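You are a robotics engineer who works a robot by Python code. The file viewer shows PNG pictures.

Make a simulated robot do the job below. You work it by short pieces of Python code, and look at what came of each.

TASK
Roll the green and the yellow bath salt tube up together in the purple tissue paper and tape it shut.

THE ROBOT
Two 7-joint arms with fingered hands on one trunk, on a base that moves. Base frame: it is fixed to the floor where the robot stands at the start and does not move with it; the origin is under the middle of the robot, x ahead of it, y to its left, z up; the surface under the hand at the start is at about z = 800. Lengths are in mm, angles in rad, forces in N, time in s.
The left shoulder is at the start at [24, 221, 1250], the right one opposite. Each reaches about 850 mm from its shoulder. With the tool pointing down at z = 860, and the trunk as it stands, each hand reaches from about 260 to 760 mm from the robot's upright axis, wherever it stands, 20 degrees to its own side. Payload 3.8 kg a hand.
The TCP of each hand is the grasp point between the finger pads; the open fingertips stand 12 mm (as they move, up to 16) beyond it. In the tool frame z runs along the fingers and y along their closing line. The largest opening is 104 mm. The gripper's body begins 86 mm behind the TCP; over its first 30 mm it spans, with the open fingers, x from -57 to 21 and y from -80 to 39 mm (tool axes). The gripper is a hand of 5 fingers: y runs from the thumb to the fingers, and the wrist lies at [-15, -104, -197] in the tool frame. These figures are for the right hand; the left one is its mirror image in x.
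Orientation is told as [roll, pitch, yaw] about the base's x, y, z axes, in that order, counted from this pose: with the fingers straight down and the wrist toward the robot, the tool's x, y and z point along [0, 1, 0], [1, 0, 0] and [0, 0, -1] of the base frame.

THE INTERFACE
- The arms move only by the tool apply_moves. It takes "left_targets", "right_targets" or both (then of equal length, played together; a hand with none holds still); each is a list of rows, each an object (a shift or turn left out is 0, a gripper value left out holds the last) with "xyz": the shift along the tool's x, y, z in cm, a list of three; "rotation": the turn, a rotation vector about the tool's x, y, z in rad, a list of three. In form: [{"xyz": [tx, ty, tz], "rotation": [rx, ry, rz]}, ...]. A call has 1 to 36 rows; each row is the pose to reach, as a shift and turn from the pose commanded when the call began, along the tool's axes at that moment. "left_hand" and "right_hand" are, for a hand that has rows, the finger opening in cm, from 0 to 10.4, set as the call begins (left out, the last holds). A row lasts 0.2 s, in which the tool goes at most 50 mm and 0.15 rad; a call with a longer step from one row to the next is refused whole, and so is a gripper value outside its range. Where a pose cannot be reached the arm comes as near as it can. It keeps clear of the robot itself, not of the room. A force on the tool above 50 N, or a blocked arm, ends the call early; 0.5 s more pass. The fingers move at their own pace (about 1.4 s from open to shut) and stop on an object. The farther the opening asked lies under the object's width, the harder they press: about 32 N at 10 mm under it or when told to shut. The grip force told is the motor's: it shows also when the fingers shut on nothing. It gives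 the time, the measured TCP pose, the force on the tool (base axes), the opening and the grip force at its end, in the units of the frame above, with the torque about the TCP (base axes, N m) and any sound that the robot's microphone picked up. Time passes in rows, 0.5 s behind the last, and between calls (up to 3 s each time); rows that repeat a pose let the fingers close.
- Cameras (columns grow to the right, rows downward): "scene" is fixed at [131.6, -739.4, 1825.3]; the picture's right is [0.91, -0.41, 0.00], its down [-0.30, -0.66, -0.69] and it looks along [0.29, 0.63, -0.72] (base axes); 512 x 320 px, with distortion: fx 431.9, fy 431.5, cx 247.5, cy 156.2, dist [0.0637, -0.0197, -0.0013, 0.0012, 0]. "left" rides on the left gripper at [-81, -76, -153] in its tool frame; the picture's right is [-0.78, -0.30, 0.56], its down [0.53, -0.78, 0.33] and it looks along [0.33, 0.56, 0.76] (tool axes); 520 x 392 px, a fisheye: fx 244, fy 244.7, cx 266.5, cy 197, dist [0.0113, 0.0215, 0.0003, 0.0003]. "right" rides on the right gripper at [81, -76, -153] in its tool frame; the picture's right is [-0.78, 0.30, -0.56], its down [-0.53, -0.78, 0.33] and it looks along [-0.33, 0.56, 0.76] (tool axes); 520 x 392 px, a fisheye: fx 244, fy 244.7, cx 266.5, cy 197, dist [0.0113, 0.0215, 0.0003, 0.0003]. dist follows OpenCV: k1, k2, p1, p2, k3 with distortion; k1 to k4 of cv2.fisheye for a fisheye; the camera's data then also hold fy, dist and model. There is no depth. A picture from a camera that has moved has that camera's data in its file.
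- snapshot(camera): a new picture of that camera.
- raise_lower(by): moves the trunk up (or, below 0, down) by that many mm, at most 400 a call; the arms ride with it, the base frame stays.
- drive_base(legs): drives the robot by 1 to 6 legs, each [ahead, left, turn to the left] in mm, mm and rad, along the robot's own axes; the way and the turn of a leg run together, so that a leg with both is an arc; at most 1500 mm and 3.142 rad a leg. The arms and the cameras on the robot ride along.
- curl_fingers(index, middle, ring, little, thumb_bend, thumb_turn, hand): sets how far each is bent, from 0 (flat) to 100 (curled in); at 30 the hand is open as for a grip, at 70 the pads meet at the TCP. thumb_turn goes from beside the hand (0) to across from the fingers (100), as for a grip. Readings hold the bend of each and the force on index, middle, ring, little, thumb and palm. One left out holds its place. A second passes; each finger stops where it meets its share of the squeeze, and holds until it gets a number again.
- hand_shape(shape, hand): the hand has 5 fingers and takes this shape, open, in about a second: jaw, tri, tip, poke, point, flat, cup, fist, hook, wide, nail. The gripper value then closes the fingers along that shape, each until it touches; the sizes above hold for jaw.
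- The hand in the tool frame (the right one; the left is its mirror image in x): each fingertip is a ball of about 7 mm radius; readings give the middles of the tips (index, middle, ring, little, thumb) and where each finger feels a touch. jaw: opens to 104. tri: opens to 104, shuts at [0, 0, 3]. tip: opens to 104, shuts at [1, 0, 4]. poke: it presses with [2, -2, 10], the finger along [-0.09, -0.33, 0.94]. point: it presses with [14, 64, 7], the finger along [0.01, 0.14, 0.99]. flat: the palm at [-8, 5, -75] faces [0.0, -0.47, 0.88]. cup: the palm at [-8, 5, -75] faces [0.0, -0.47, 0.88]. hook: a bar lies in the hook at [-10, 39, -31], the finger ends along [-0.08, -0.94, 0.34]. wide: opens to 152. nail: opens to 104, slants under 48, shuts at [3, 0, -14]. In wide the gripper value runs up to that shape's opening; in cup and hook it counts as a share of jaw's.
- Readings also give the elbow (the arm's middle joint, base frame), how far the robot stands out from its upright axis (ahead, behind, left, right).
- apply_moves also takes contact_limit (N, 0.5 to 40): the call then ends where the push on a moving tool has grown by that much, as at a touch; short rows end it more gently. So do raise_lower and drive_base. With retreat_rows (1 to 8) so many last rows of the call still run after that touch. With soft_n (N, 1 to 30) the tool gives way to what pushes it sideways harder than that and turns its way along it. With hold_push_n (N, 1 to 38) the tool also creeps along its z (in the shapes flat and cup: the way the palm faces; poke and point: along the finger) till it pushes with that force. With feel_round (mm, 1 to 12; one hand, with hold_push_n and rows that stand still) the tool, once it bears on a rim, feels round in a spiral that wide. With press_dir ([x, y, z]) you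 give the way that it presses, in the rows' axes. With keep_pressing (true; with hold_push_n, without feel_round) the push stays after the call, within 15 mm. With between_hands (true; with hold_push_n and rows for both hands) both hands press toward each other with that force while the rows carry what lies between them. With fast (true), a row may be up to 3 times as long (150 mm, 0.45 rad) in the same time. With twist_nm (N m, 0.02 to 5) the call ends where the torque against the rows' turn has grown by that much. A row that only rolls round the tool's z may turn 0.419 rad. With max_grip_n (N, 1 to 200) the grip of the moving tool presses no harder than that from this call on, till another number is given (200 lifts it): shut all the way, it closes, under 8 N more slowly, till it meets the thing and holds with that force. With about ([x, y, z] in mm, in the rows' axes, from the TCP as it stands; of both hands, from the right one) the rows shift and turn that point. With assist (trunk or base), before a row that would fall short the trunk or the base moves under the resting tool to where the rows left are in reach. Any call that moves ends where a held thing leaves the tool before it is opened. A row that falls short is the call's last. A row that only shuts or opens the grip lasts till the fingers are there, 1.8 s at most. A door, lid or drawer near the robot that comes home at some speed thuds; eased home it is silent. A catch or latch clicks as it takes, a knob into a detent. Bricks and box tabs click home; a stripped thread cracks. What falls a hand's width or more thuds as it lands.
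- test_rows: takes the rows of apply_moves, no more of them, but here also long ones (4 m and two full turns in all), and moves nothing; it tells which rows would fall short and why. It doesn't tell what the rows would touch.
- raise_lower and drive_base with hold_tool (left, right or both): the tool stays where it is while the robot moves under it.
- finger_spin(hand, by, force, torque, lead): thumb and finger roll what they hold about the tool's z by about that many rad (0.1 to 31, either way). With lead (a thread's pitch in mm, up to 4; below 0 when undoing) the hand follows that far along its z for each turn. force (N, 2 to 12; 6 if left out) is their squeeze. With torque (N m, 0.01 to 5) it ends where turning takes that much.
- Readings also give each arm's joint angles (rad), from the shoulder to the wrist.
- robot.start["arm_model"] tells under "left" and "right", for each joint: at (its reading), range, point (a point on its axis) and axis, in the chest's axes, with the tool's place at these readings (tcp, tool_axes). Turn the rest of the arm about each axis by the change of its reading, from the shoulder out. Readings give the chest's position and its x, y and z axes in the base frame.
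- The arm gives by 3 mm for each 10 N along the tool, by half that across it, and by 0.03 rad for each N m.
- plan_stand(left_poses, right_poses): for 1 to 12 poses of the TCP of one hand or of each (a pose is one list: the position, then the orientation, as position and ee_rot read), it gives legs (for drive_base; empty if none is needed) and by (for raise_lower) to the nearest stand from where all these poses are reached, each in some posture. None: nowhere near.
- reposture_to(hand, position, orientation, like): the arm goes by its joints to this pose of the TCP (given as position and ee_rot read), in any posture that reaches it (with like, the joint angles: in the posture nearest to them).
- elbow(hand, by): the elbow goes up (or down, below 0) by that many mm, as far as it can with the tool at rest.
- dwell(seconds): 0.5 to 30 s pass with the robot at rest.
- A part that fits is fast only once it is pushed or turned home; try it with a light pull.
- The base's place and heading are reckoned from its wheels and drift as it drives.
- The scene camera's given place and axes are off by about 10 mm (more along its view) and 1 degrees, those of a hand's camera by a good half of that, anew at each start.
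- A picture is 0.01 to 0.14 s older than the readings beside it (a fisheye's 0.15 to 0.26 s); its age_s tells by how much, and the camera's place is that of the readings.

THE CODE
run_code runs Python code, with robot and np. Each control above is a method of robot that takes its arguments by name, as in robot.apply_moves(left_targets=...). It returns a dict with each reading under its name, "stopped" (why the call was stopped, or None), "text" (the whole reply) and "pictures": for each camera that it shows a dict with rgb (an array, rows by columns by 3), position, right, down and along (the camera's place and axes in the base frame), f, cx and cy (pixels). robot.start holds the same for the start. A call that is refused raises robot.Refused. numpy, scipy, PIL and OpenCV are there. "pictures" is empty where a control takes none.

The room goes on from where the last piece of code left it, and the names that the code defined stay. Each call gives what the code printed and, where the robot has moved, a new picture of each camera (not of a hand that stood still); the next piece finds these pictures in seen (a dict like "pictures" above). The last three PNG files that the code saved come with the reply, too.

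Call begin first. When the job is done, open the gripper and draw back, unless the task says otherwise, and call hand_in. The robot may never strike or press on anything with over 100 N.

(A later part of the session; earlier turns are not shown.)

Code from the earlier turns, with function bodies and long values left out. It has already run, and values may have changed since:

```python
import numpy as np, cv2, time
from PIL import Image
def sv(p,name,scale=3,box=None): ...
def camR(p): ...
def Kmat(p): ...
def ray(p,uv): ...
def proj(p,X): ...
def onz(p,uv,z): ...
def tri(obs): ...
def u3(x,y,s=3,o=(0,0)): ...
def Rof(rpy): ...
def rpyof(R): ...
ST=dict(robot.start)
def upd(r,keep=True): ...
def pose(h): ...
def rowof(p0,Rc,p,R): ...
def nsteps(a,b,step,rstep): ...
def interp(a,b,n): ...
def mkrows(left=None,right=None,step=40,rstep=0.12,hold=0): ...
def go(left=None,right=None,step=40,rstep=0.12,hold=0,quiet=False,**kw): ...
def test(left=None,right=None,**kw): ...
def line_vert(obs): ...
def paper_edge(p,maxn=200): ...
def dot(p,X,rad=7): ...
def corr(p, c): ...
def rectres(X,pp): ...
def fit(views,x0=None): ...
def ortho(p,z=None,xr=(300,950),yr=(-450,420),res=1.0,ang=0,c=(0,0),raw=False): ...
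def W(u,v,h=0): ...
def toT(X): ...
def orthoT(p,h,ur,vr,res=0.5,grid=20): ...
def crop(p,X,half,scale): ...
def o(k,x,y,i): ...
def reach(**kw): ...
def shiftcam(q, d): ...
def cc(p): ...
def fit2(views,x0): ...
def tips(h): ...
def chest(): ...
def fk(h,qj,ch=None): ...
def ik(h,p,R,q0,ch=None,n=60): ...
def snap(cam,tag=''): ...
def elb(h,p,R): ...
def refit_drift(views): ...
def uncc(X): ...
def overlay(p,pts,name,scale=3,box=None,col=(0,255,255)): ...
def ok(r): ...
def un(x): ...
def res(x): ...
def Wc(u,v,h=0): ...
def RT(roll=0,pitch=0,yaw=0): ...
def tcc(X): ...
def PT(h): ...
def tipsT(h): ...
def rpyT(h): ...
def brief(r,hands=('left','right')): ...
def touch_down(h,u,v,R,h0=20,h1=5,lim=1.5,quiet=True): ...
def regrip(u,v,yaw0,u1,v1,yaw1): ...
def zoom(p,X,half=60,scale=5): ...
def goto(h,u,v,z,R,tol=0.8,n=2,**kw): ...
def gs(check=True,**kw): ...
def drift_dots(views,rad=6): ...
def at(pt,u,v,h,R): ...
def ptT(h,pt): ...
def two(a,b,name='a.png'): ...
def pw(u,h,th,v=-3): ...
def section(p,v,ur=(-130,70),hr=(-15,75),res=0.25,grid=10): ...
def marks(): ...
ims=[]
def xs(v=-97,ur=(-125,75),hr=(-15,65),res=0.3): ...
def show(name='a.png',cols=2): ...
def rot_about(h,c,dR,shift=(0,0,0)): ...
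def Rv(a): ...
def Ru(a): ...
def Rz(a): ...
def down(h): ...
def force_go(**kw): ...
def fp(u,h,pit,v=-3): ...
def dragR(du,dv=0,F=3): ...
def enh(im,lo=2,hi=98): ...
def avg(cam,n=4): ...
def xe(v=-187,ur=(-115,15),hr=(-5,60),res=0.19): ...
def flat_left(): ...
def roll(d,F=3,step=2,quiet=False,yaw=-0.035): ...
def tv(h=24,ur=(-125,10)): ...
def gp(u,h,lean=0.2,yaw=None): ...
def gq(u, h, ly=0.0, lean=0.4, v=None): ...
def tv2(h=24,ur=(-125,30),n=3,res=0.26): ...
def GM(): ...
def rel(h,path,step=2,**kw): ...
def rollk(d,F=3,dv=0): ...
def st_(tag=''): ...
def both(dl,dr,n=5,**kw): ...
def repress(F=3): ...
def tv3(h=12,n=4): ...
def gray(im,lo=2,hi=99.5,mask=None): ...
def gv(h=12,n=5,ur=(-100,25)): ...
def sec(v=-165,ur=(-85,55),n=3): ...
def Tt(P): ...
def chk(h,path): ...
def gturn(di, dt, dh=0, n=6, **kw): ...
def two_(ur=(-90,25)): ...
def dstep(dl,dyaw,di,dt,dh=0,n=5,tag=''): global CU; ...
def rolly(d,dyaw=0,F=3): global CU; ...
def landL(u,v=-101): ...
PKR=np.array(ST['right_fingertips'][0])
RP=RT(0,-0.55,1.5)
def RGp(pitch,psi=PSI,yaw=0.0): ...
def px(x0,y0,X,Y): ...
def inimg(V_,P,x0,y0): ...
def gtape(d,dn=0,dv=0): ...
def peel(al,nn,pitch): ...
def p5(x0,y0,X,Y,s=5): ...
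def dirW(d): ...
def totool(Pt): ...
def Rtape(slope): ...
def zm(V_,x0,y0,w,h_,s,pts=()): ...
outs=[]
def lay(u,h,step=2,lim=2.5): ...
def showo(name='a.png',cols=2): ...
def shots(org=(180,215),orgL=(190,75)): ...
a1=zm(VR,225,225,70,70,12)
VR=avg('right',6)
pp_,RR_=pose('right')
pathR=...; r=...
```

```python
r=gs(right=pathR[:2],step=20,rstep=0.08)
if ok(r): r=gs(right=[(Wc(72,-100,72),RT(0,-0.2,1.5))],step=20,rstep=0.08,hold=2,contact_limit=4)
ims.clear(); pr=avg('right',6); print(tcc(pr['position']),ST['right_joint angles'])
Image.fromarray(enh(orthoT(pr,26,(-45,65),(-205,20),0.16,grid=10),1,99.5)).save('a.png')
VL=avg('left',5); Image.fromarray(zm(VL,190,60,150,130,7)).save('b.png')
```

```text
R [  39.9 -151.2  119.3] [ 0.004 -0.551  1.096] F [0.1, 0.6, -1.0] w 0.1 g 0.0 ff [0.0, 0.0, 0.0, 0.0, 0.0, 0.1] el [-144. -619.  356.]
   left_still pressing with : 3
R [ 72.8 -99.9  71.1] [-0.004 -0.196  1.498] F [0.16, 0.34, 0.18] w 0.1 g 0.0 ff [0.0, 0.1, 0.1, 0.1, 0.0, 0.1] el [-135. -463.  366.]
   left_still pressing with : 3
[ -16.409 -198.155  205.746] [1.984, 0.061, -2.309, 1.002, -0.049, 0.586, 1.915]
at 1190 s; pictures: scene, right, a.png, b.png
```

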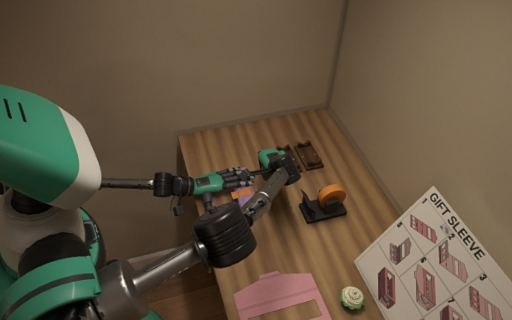

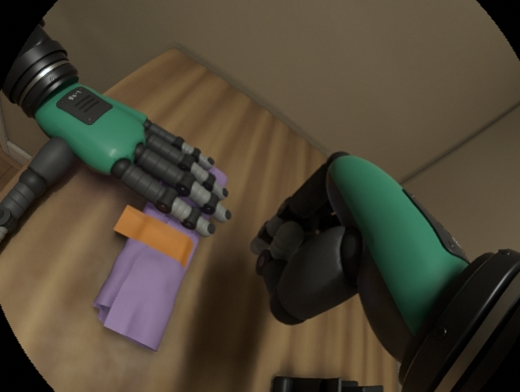

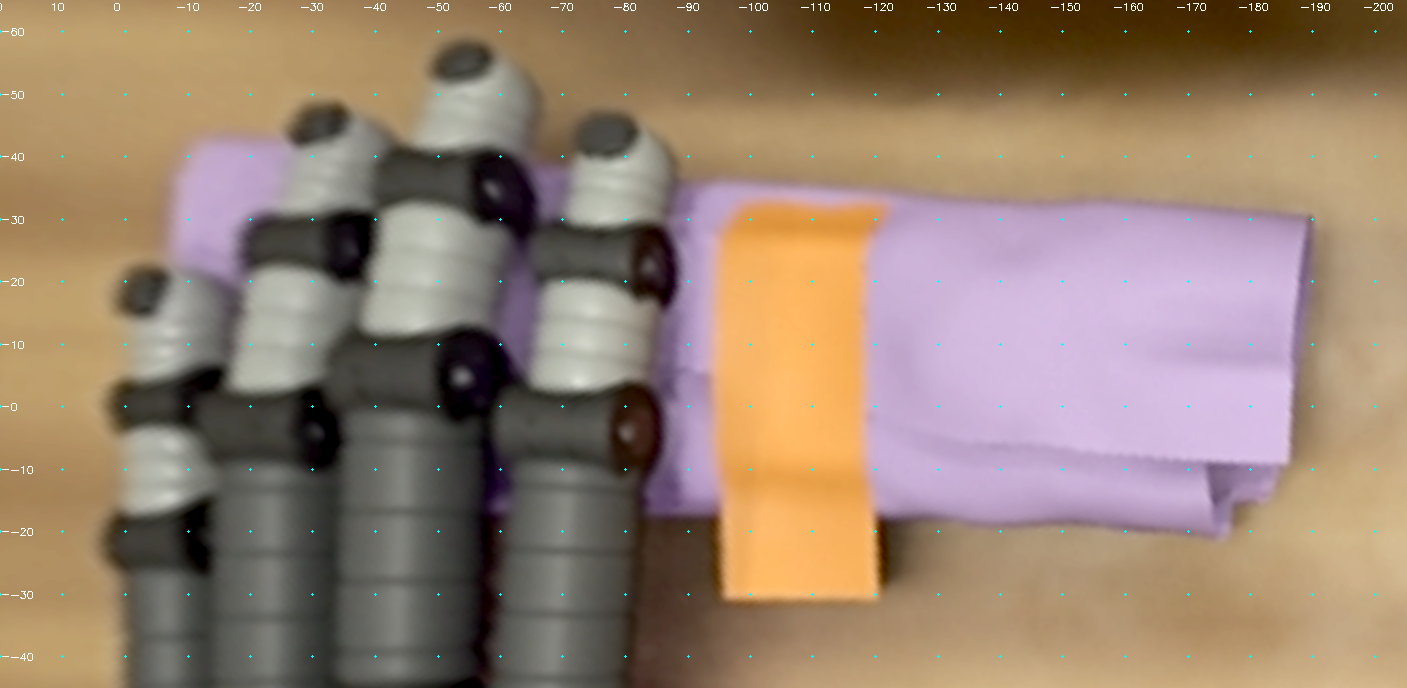

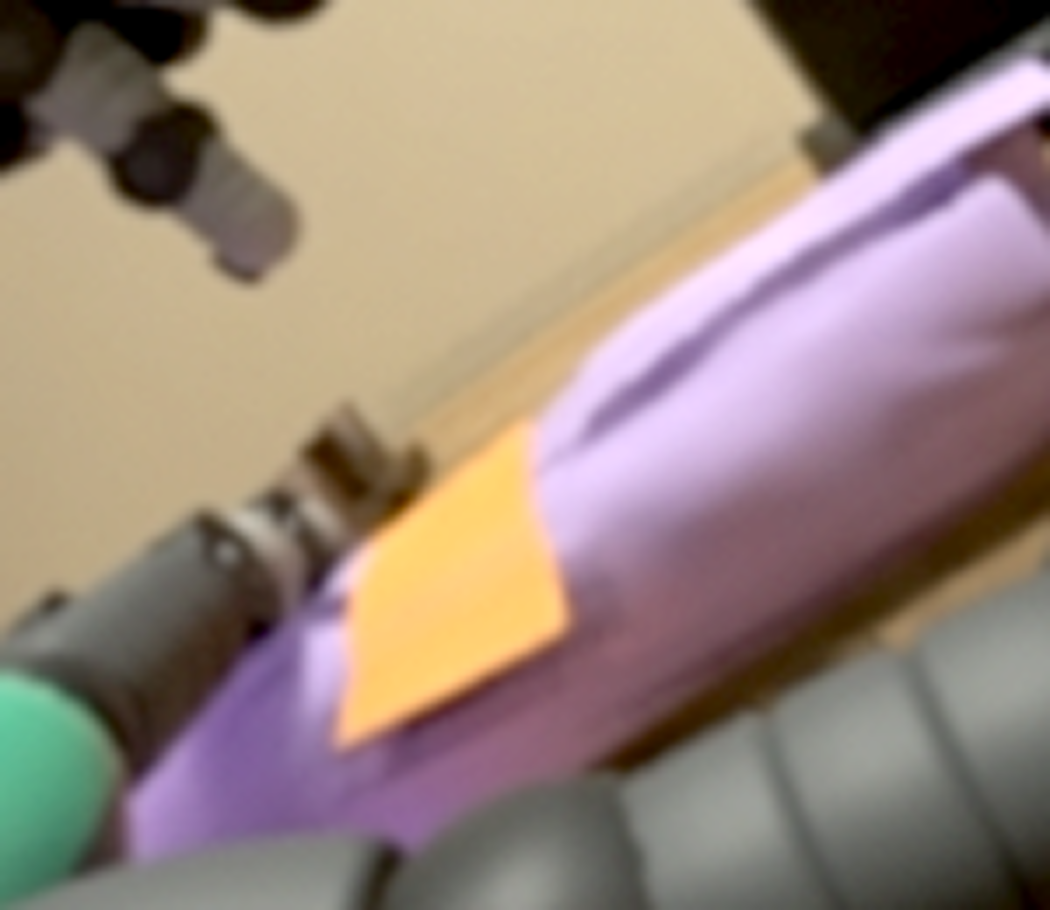

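```python
ims.clear(); outs.clear()
p=avg('right',4); Image.fromarray(cv2.resize(p['rgb'],None,fx=2,fy=2,interpolation=cv2.INTER_CUBIC)).save('r.png')
ims.append(enh(orthoT(p,27,(-60,70),(-170,-50),0.15),1,99.5)); show('a.png',1)
pl=avg('left',3); ps=avg('scene',2)
Image.fromarray(np.vstack([cv2.resize(pl['rgb'],(1040,784),interpolation=cv2.INTER_CUBIC),cv2.resize(ps['rgb'],(1040,650),interpolation=cv2.INTER_CUBIC)])).save('l.png')
print(PT('left'),PT('right'),rpyT('right') if False else '')
print({k:v for k,v in ST.items() if 'force' in k or 'tips' in k})
```

```text
[-30.8 -73.3 -42.2] [ 72.8 -99.9  71.1] 
{'left_contact_force': [-0.4, 0.1, 2.6], 'left_gripper_force': 0.0, 'left_finger forces': [0.0, 0.1, 0.1, 0.0, 0.1, 0.1], 'left_fingertips': [[-11.8, 97.2, -24.8], [11.0, 106.0, -19.8], [32.0, 98.0, -25.2], [55.6, 79.5, -40.9], [-108.0, -35.8, -84.7]], 'right_contact_force': [-0.5, -0.3, -0.7], 'right_gripper_force': 0.0, 'right_finger forces': [0.0, 0.1, 0.1, 0.1, 0.0, 0.1], 'right_fingertips': [[1.2, -0.1, 3.6], [-7.6, -4.3, -47.5], [-24.6, -6.3, -54.5], [-36.5, -8.8, -62.1], [6.2, -2.6, -40.5]], 'left_mean force': [-0.19, 0.35, 3.03], 'right_mean force': [0.16, 0.34, 0.18]}
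at 1190 s; pictures: r.png, a.png, l.png
```

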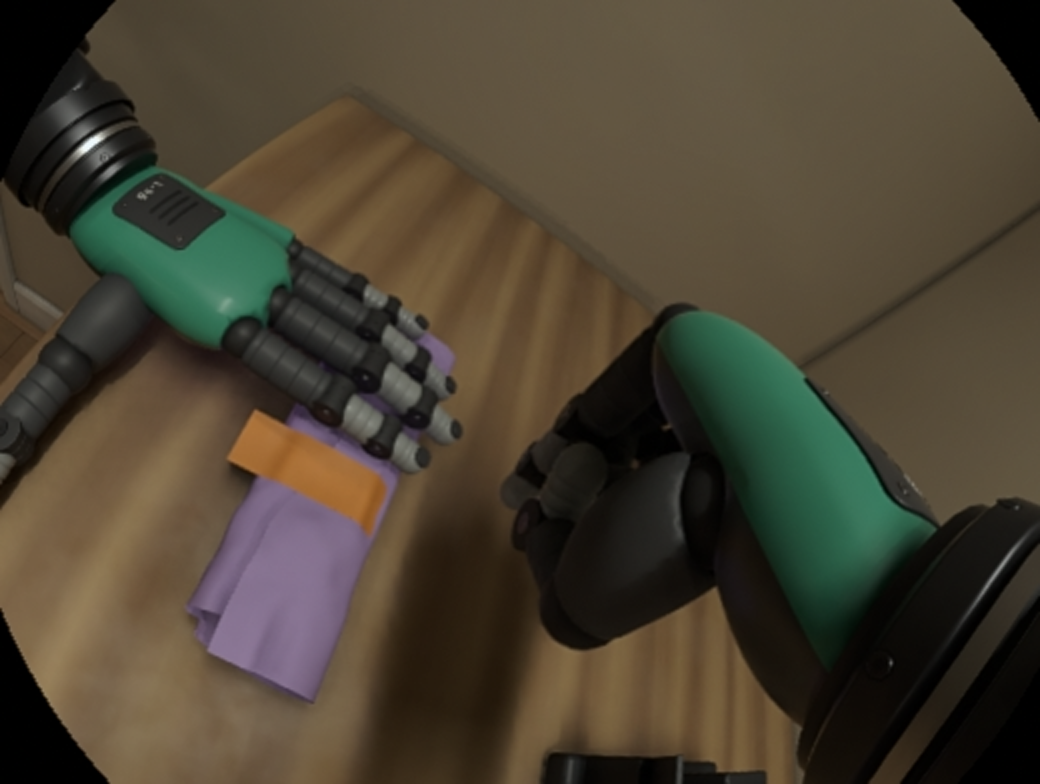

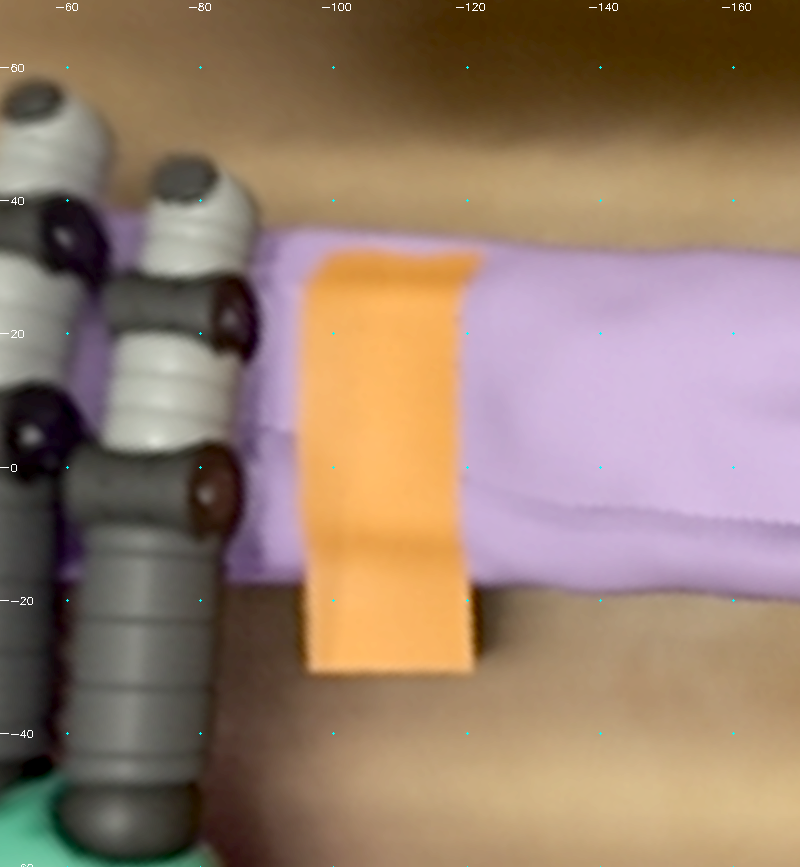

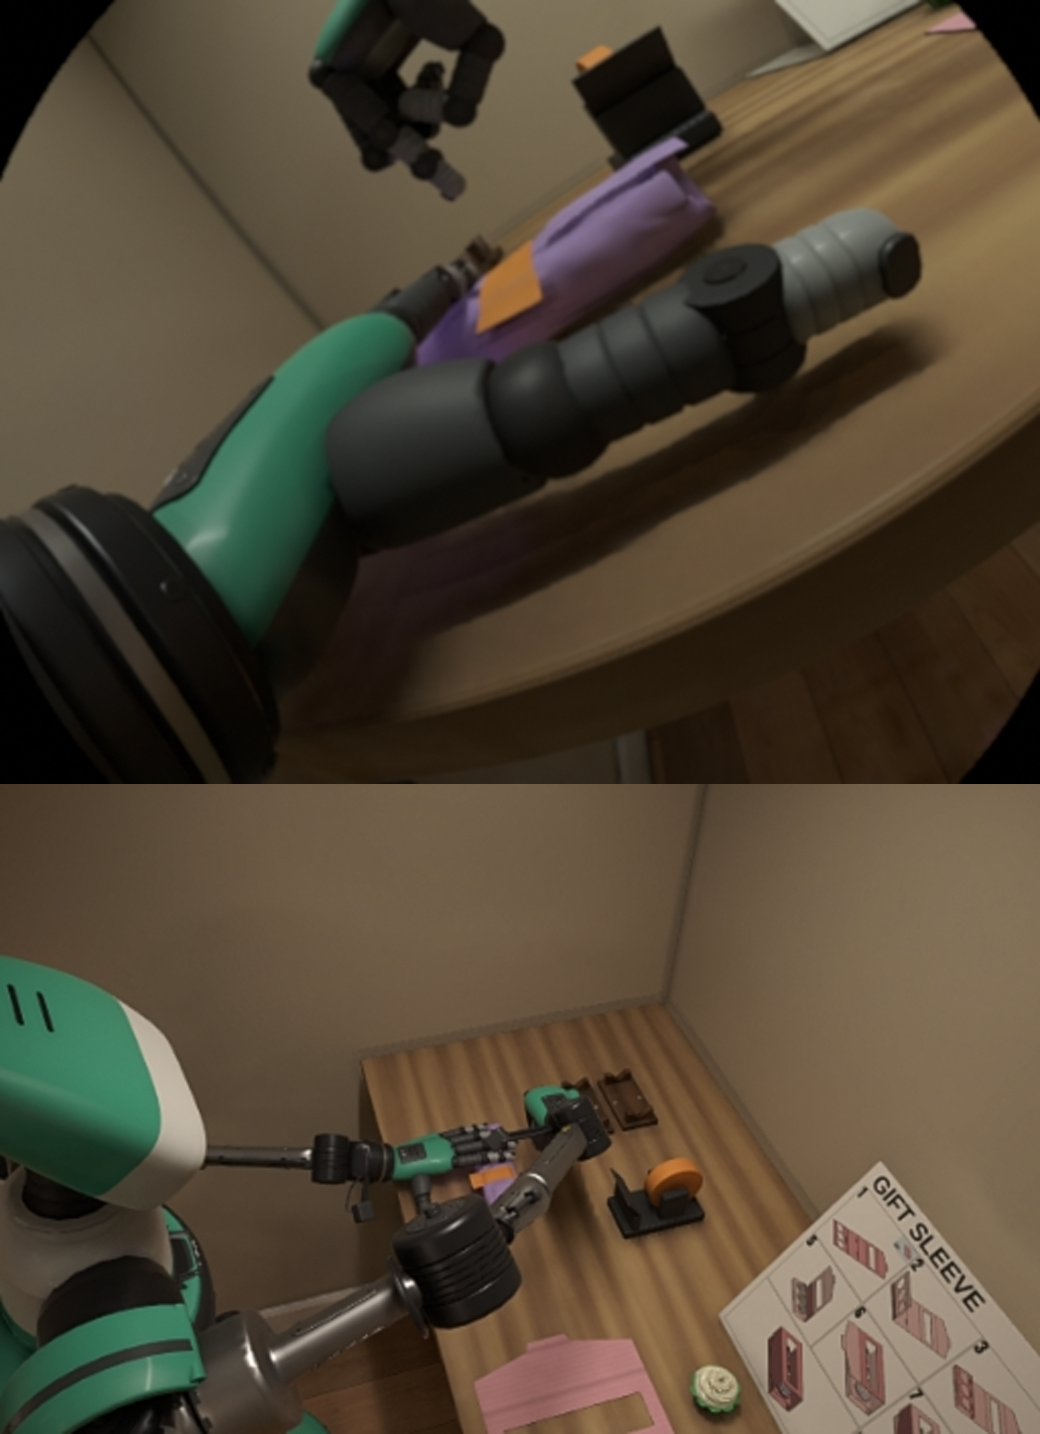

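```python
def tip(): return ptT('right',PKR)
def press(cu,th,v,F=4,R=None,r0=28,r1=17,hold=5,ch=13,back=True):
    R=RP if R is None else R
    t=np.radians(th); n=np.array([np.sin(t),0,np.cos(t)]); c=np.array([cu,v,ch])
    a=c+n*r0; b=c+n*r1
    r=go(right=at(PKR,*a,R),step=8,quiet=True,contact_limit=3)
    if r['stopped']: print('approach stopped',r['stopped'],tip()); return r
    r=go(right=at(PKR,*b,R),step=1.5,quiet=True,contact_limit=1.5)
    t1=tip()
    pd=[float(z) for z in R.T@dirW(list(-n))]
    r=go(right=pose('right'),hold=hold,hold_push_n=F,press_dir=pd,quiet=True)
    t2=tip(); print('th',th,'v',v,'touch',t1,'r',round(np.hypot(t1[0]-cu,t1[2]-ch),1),'pressed',t2,'r',round(np.hypot(t2[0]-cu,t2[2]-ch),1),'F',ST['right_contact_force'],'L',ST['left_contact_force'],r['stopped'])
    if back: r=go(right=at(PKR,*a,R),step=3,quiet=True)
    return r
print(reach(right=[at(PKR,22,-107,60,RP),at(PKR,22,-107,33,RP),at(PKR,45,-107,25,RP),at(PKR,-25,-107,40,RP),at(PKR,-28,-107,10,RP)]))
r=gs(right=at(PKR,22,-107,58,RP),step=12,contact_limit=3)
print(tip())
shots(); showo('a.png',1)
```

```text
ok
R [  22.4 -108.    61. ] [ 0.    -0.552  1.502] F [-0.1, 0.7, 0.4] w 0.1 g 0.1 ff [0.1, 0.1, 0.1, 0.0, 0.0, 0.1] el [-128. -567.  288.]
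   left_still pressing with : 3
[  19.8 -106.4   58.2]
at 1192 s; pictures: scene, right, a.png
```

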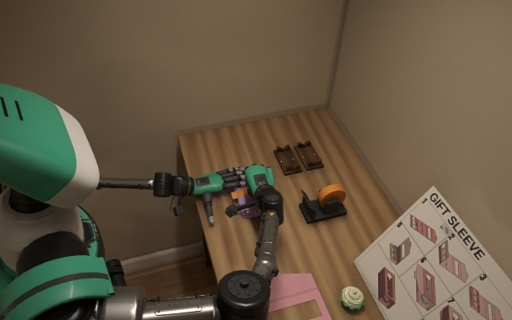

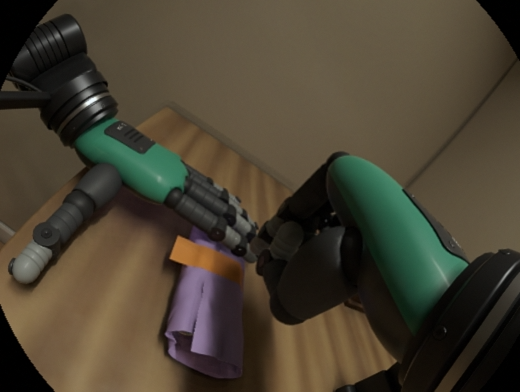

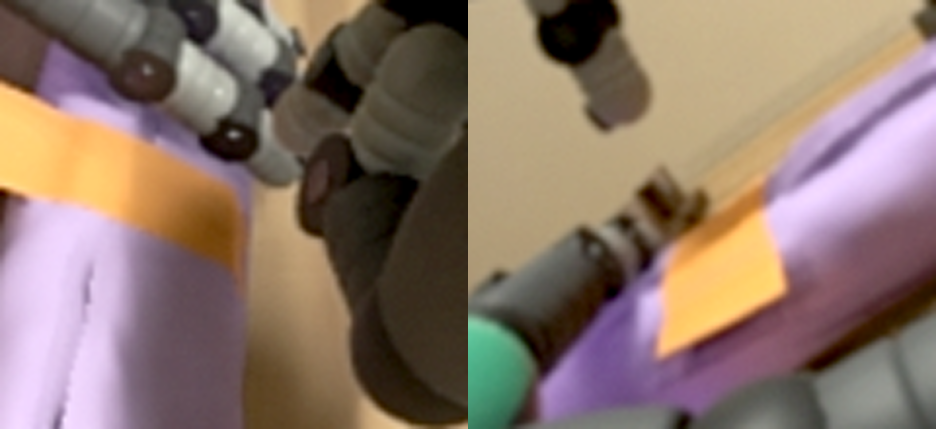

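```python
r=press(22,0,-107,F=4,back=False)
shots()
r=go(right=at(PKR,22,-107,42,RP),step=3,quiet=True)
shots(); showo('a.png',1); print(tip(),ST['left_contact_force'])
```

```text
th 0 v -107 touch [  21.7 -105.3   32.3] r 19.3 pressed [  19.3 -105.9   30.8] r 18.0 F [0.0, -0.9, 3.8] L [0.5, 0.9, 3.3] None
[  23.9 -106.4   41.3] [-0.3, -0.2, 3.1]
at 1199 s; pictures: scene, right, a.png
```

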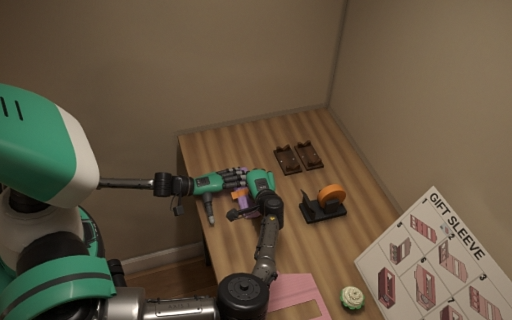

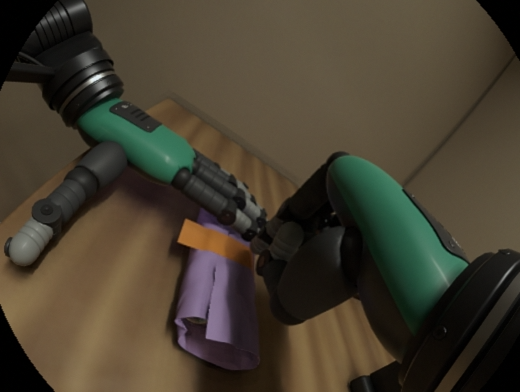

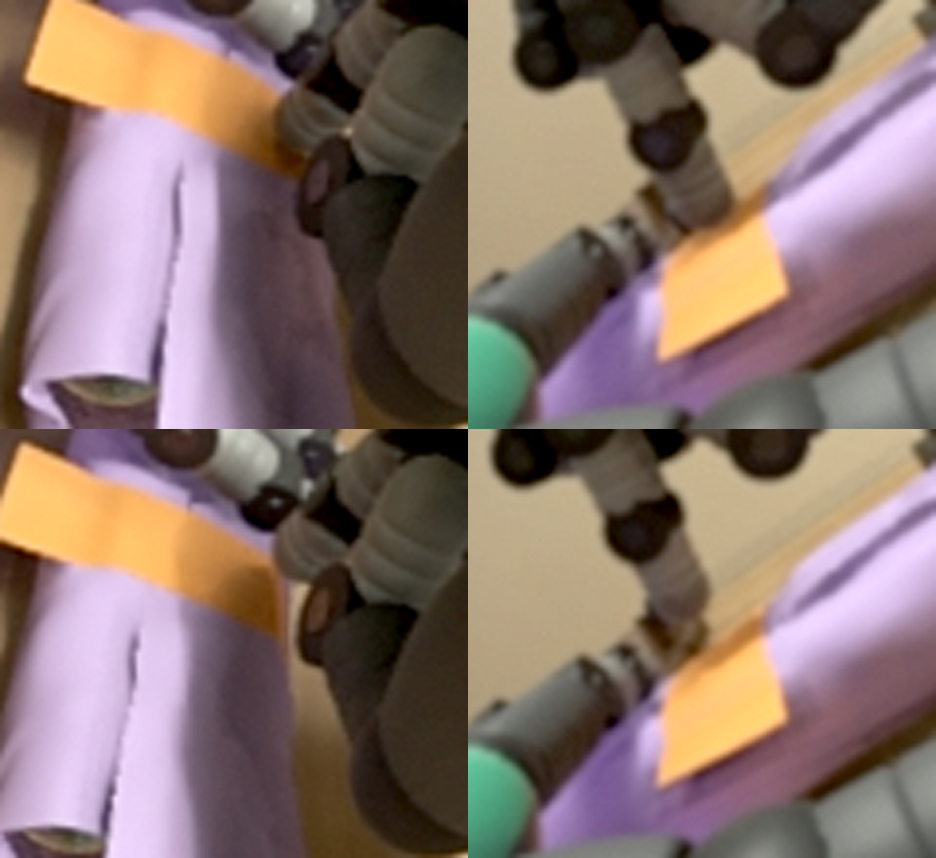

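```python
r=press(22,10,-115,F=4)
r=press(22,10,-101,F=4)
shots()
r=press(22,40,-108,F=3.5,back=False)
shots()
r=go(right=at(PKR,22+28*np.sin(0.7),-108,13+28*np.cos(0.7),RP),step=3,quiet=True)
showo('a.png',1); print(tip(),ST['left_contact_force'])
```

```text
th 10 v -115 touch [  25.2 -114.8   31.3] r 18.6 pressed [  25.3 -114.7   31. ] r 18.3 F [0.9, 0.8, 4.8] L [-0.2, -0.6, 3.3] None
th 10 v -101 touch [  25.8 -101.4   31.9] r 19.3 pressed [  25.1 -102.    31. ] r 18.3 F [0.3, 0.0, 4.5] L [0.4, 0.4, 3.2] None
th 40 v -108 touch [  34.6 -108.7   27.7] r 19.4 pressed [  34.2 -108.9   25.8] r 17.7 F [0.9, -0.5, 3.2] L [-0.4, -0.4, 2.5] None
[  38.8 -107.9   34. ] [-0.6, -0.5, 3.5]
at 1218 s; pictures: scene, right, a.png
```

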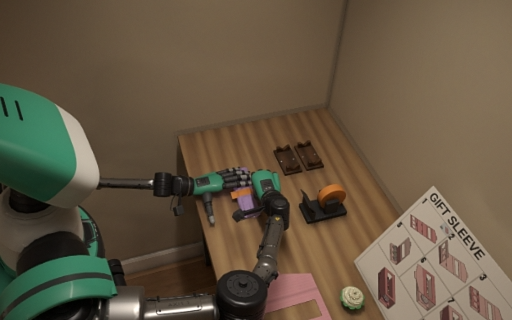

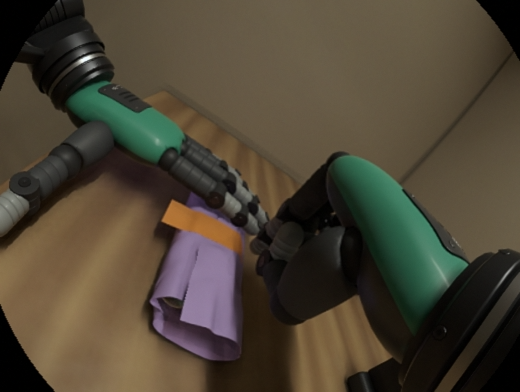

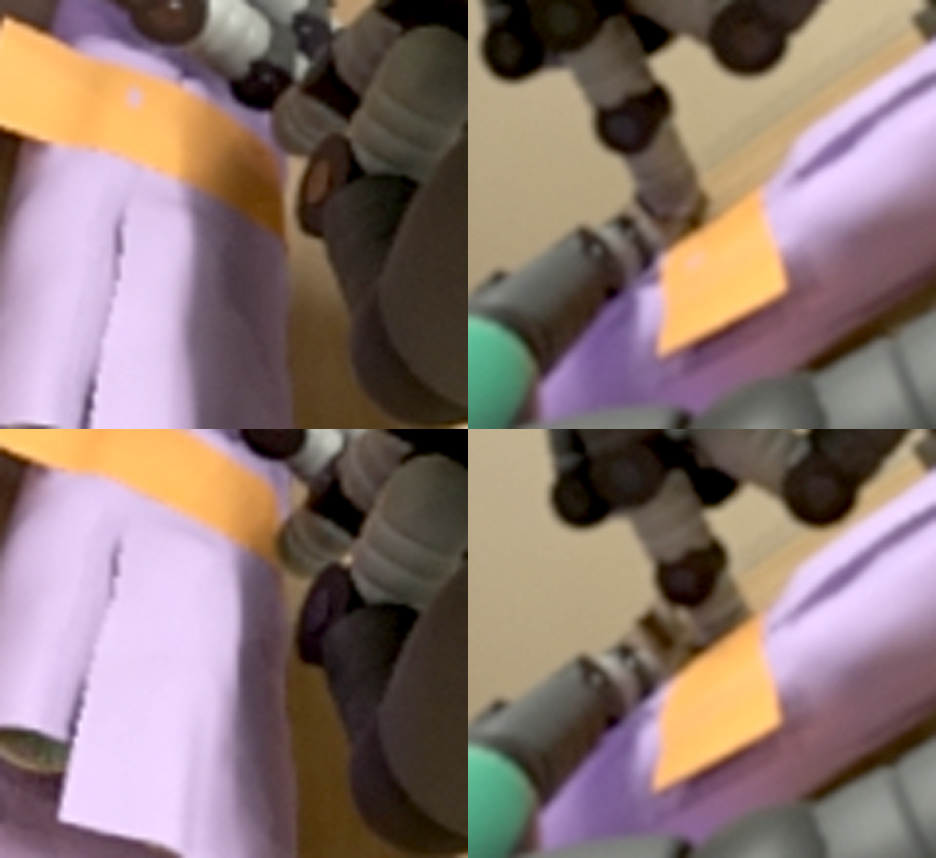

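```python
r=go(right=at(PKR,28,-107,44,RP),step=8,quiet=True)
r=press(21,-22,-107,F=3.5)
r=go(right=at(PKR,3,-107,44,RP),step=8,quiet=True)
r=press(-4,0,-107,F=4,back=False)
shots()
r=go(right=at(PKR,-4,-107,42,RP),step=3,quiet=True)
shots()
showo('a.png',1); print(tip(),ST['left_contact_force'])
```

```text
th -22 v -107 touch [  13.5 -106.6   30.8] r 19.3 pressed [  13.9 -106.5   31.2] r 19.5 F [-1.6, -0.3, 3.9] L [0.9, 0.2, 3.7] None
th 0 v -107 touch [  -2.8 -105.1   31.8] r 18.8 pressed [  -2.9 -104.8   31.4] r 18.4 F [0.1, 1.1, 3.4] L [0.8, 0.0, 2.4] None
[  -4.8 -108.7   40.1] [-0.6, 0.7, 3.4]
at 1232 s; pictures: scene, right, a.png
```

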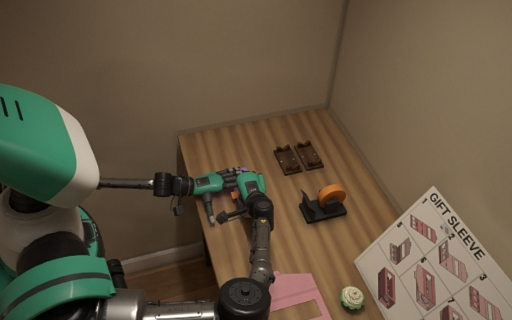

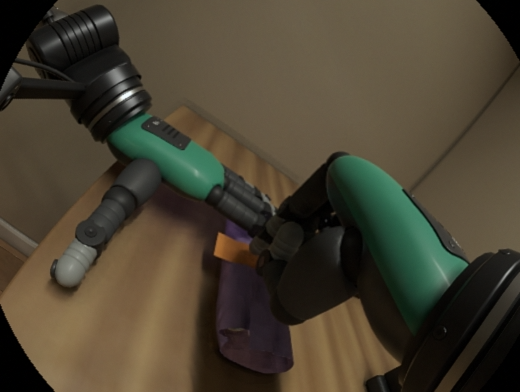

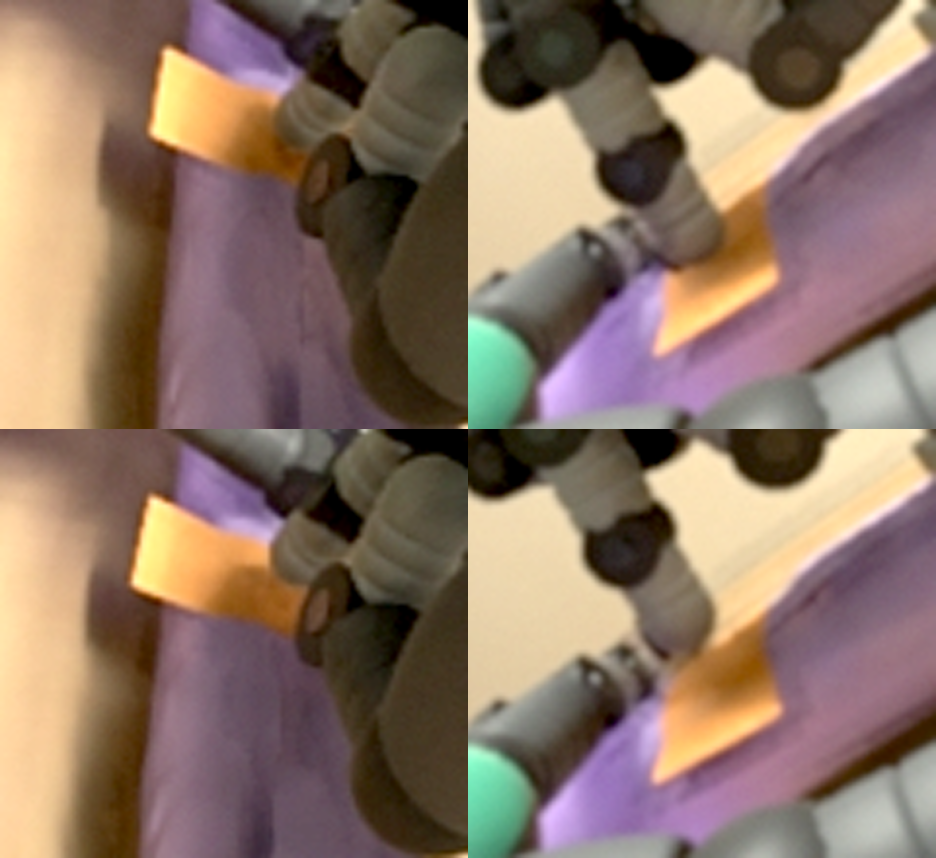

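```python
r=repress(5); print(ST['left_contact_force'])
r=press(-4,-30,-108,F=4)
shots()
r=press(-4,-55,-108,F=3,back=False)
shots()
t=np.radians(-55); r=go(right=at(PKR,-4+28*np.sin(t),-108,13+28*np.cos(t),RP),step=3,quiet=True)
shots()
showo('a.png',1); print(tip(),ST['left_contact_force'])
```

```text
[0.4, -0.7, 5.0]
th -30 v -108 touch [ -15.1 -105.7   28.6] r 19.1 pressed [ -12.9 -106.3   28.2] r 17.6 F [-1.8, -0.1, 3.8] L [1.3, -0.7, 3.6] None
th -55 v -108 touch [ -19.7 -106.7   24. ] r 19.2 pressed [ -16.8 -106.8   22.3] r 15.8 F [-1.7, -0.9, 2.1] L [0.1, -0.3, 4.4] None
[ -27.6 -107.2   27.6] [0.9, 0.6, 5.1]
at 1246 s; pictures: scene, right, a.png
```

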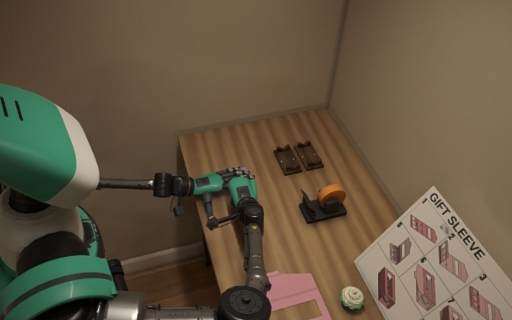

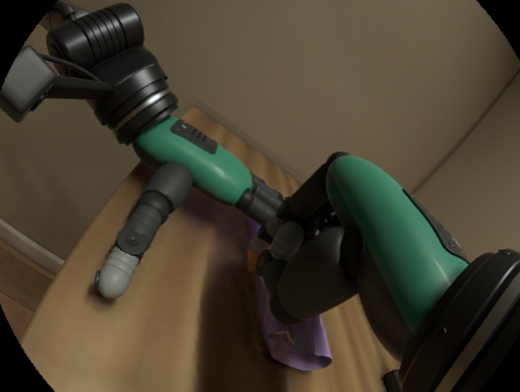

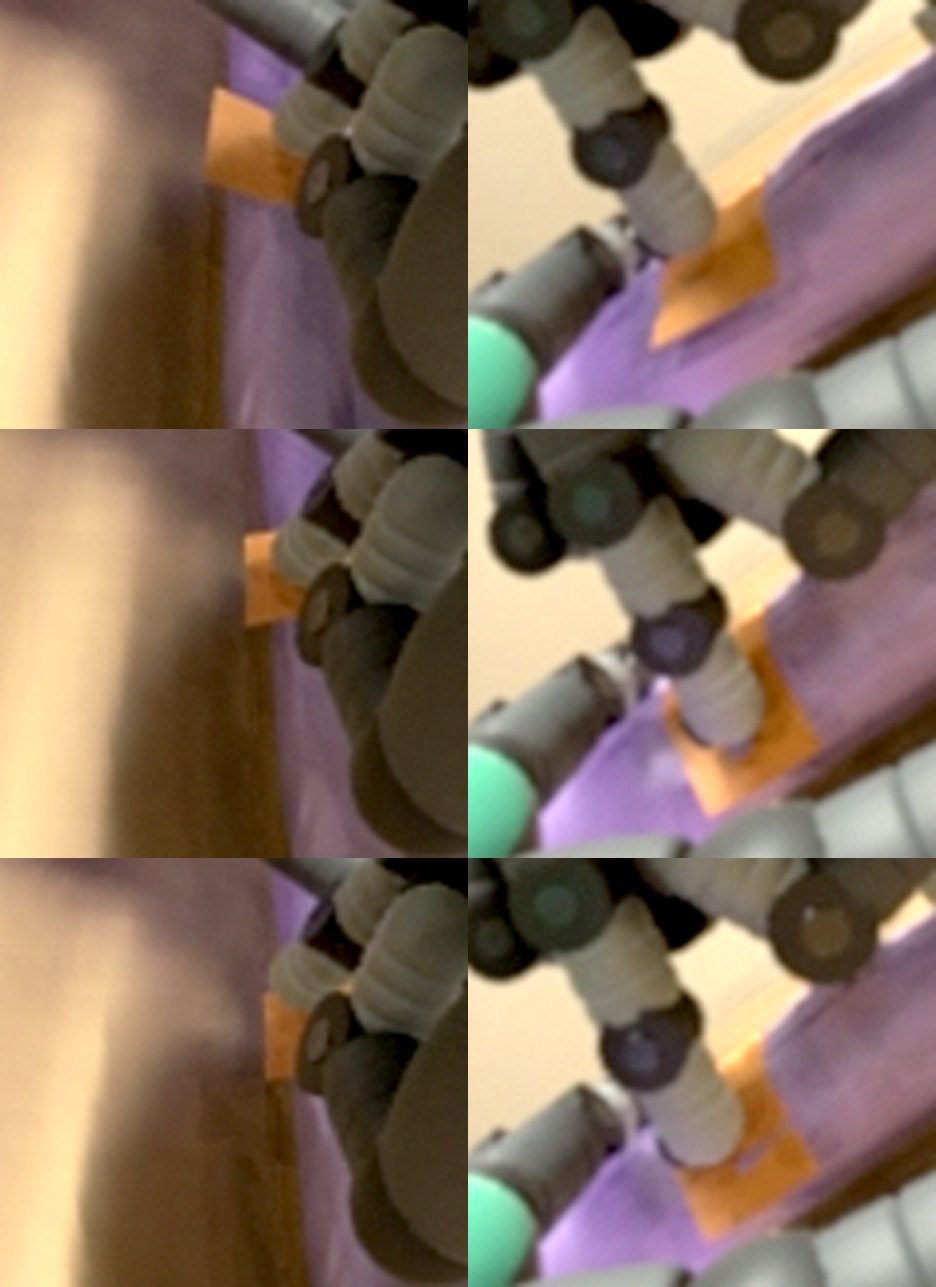

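```python
r=press(-3,-78,-107,F=2.5,back=False,r1=16)
shots()
t=np.radians(-85); r=go(right=at(PKR,-4+29*np.sin(t),-107,13+29*np.cos(t),RP),step=3,quiet=True)
shots()
showo('a.png',1); print(tip(),ST['left_contact_force'],ST['right_finger forces'])
```

```text
th -78 v -107 touch [ -20.  -107.9   16.2] r 17.3 pressed [ -18.1 -107.8   16.4] r 15.5 F [-1.3, 2.1, 1.0] L [1.7, 0.4, 4.2] None
[ -32.6 -106.1   15.8] [-0.1, -0.9, 4.3] [0.0, 0.1, 0.0, 0.0, 0.0, 0.0]
at 1253 s; pictures: scene, right, a.png
```

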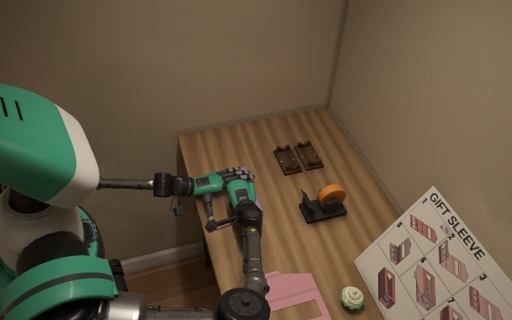

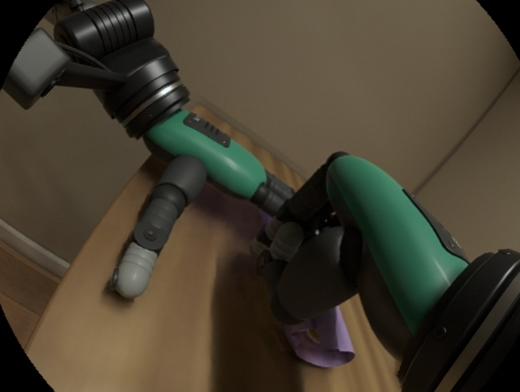

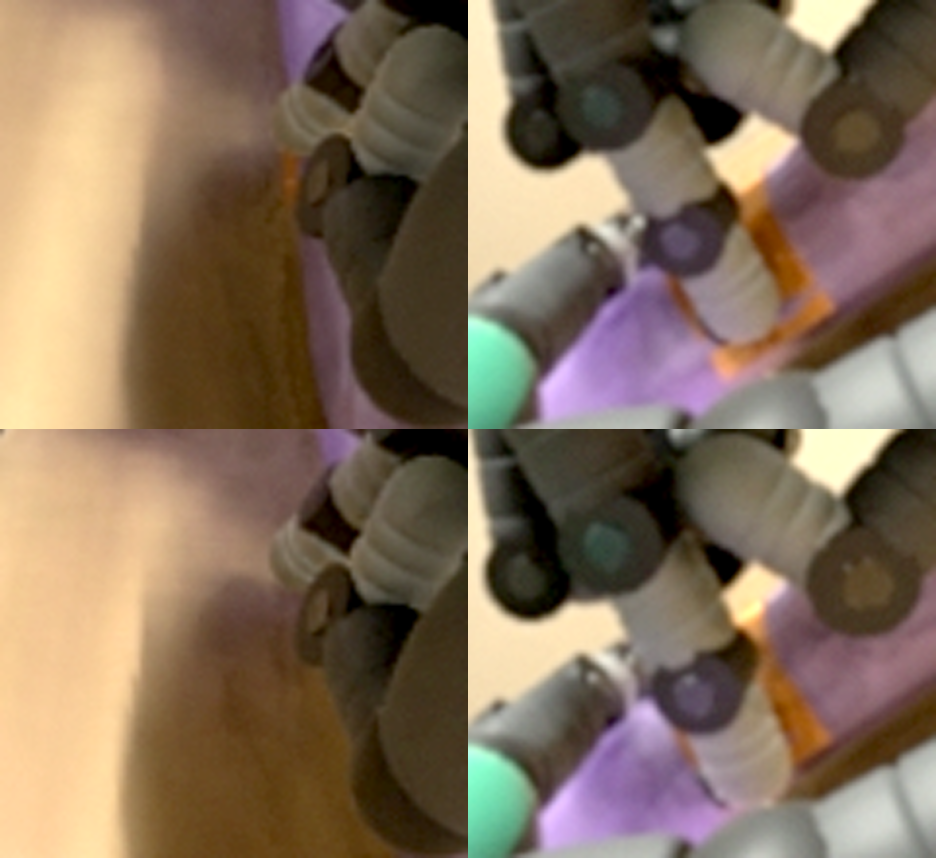

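```python
r=press(-2,-92,-107,F=2.5,r0=29,r1=16)
r=go(right=[at(PKR,-31,-107,45,RP),at(PKR,0,-107,60,RP)],step=8,quiet=True,contact_limit=3); print(r['stopped'])
r=gs(right=(Wc(72.8,-100,71),RT(0,-0.2,1.5)),step=15)
p=avg('right',4); ims.append(enh(orthoT(p,25,(-60,70),(-200,-40),0.17),1,99.5)); show('a.png',1)
VL=avg('left',4); Image.fromarray(zm(VL,190,50,190,150,5)).save('b.png')
```

```text
th -92 v -107 touch [ -18.4 -106.2   11.7] r 16.5 pressed [ -16.5 -107.1   12. ] r 14.5 F [-1.1, 1.0, 0.2] L [1.1, -0.3, 4.0] None
None
R [ 74.3 -99.2  68.7] [-0.003 -0.193  1.503] F [-0.8, -0.3, -0.3] w 0.1 g 0.1 ff [0.0, 0.0, 0.1, 0.0, 0.0, 0.0] el [-134. -466.  354.]
   left_still pressing with : 5
at 1264 s; pictures: scene, right, a.png, b.png
```

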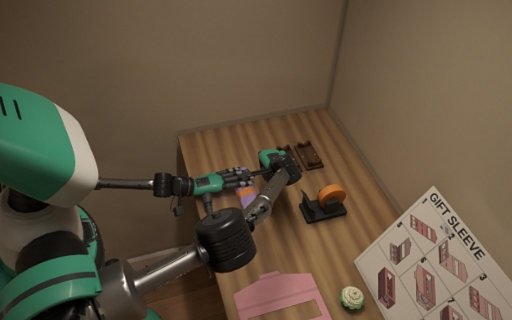

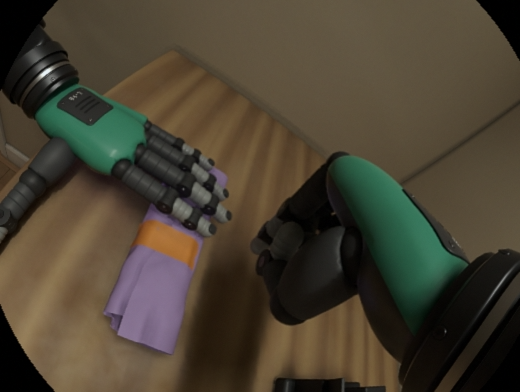

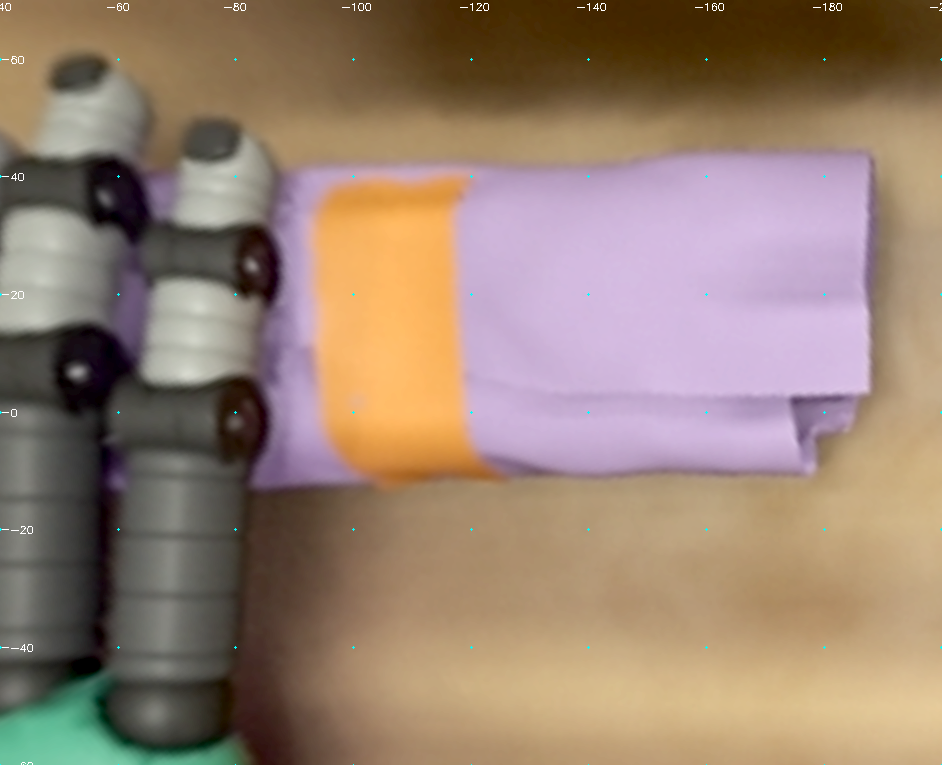

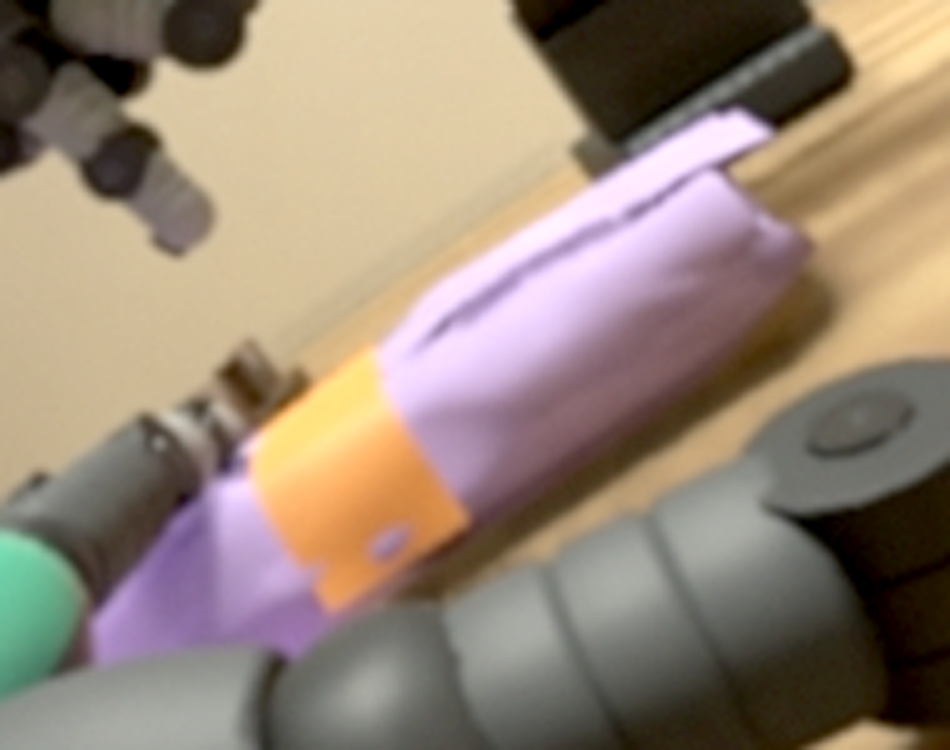

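```python
r=rel('left',(0,0,6),step=1); print(r['stopped'],ST['left_contact_force'])
p=avg('right',3); ims.append(enh(orthoT(p,25,(-45,70),(-205,25),0.24),1,99.5))
r=rel('left',(0,0,10),step=2); print(r['stopped'],ST['left_contact_force'])
p=avg('right',3); ims.append(enh(orthoT(p,25,(-45,70),(-205,25),0.24),1,99.5))
show('a.png',1)
VL=avg('left',4); Image.fromarray(zm(VL,170,50,220,170,4.5)).save('b.png'); print(PT('left'))
```

```text
None [-0.7, -0.1, 0.2]
stopped in row 3 (left hand): the held thing left the tool; the commanded pose is now the measured one [0.0, -0.2, 0.4]
[-31.3 -71.9 -35.7]
at 1267 s; pictures: scene, left, a.png, b.png
```

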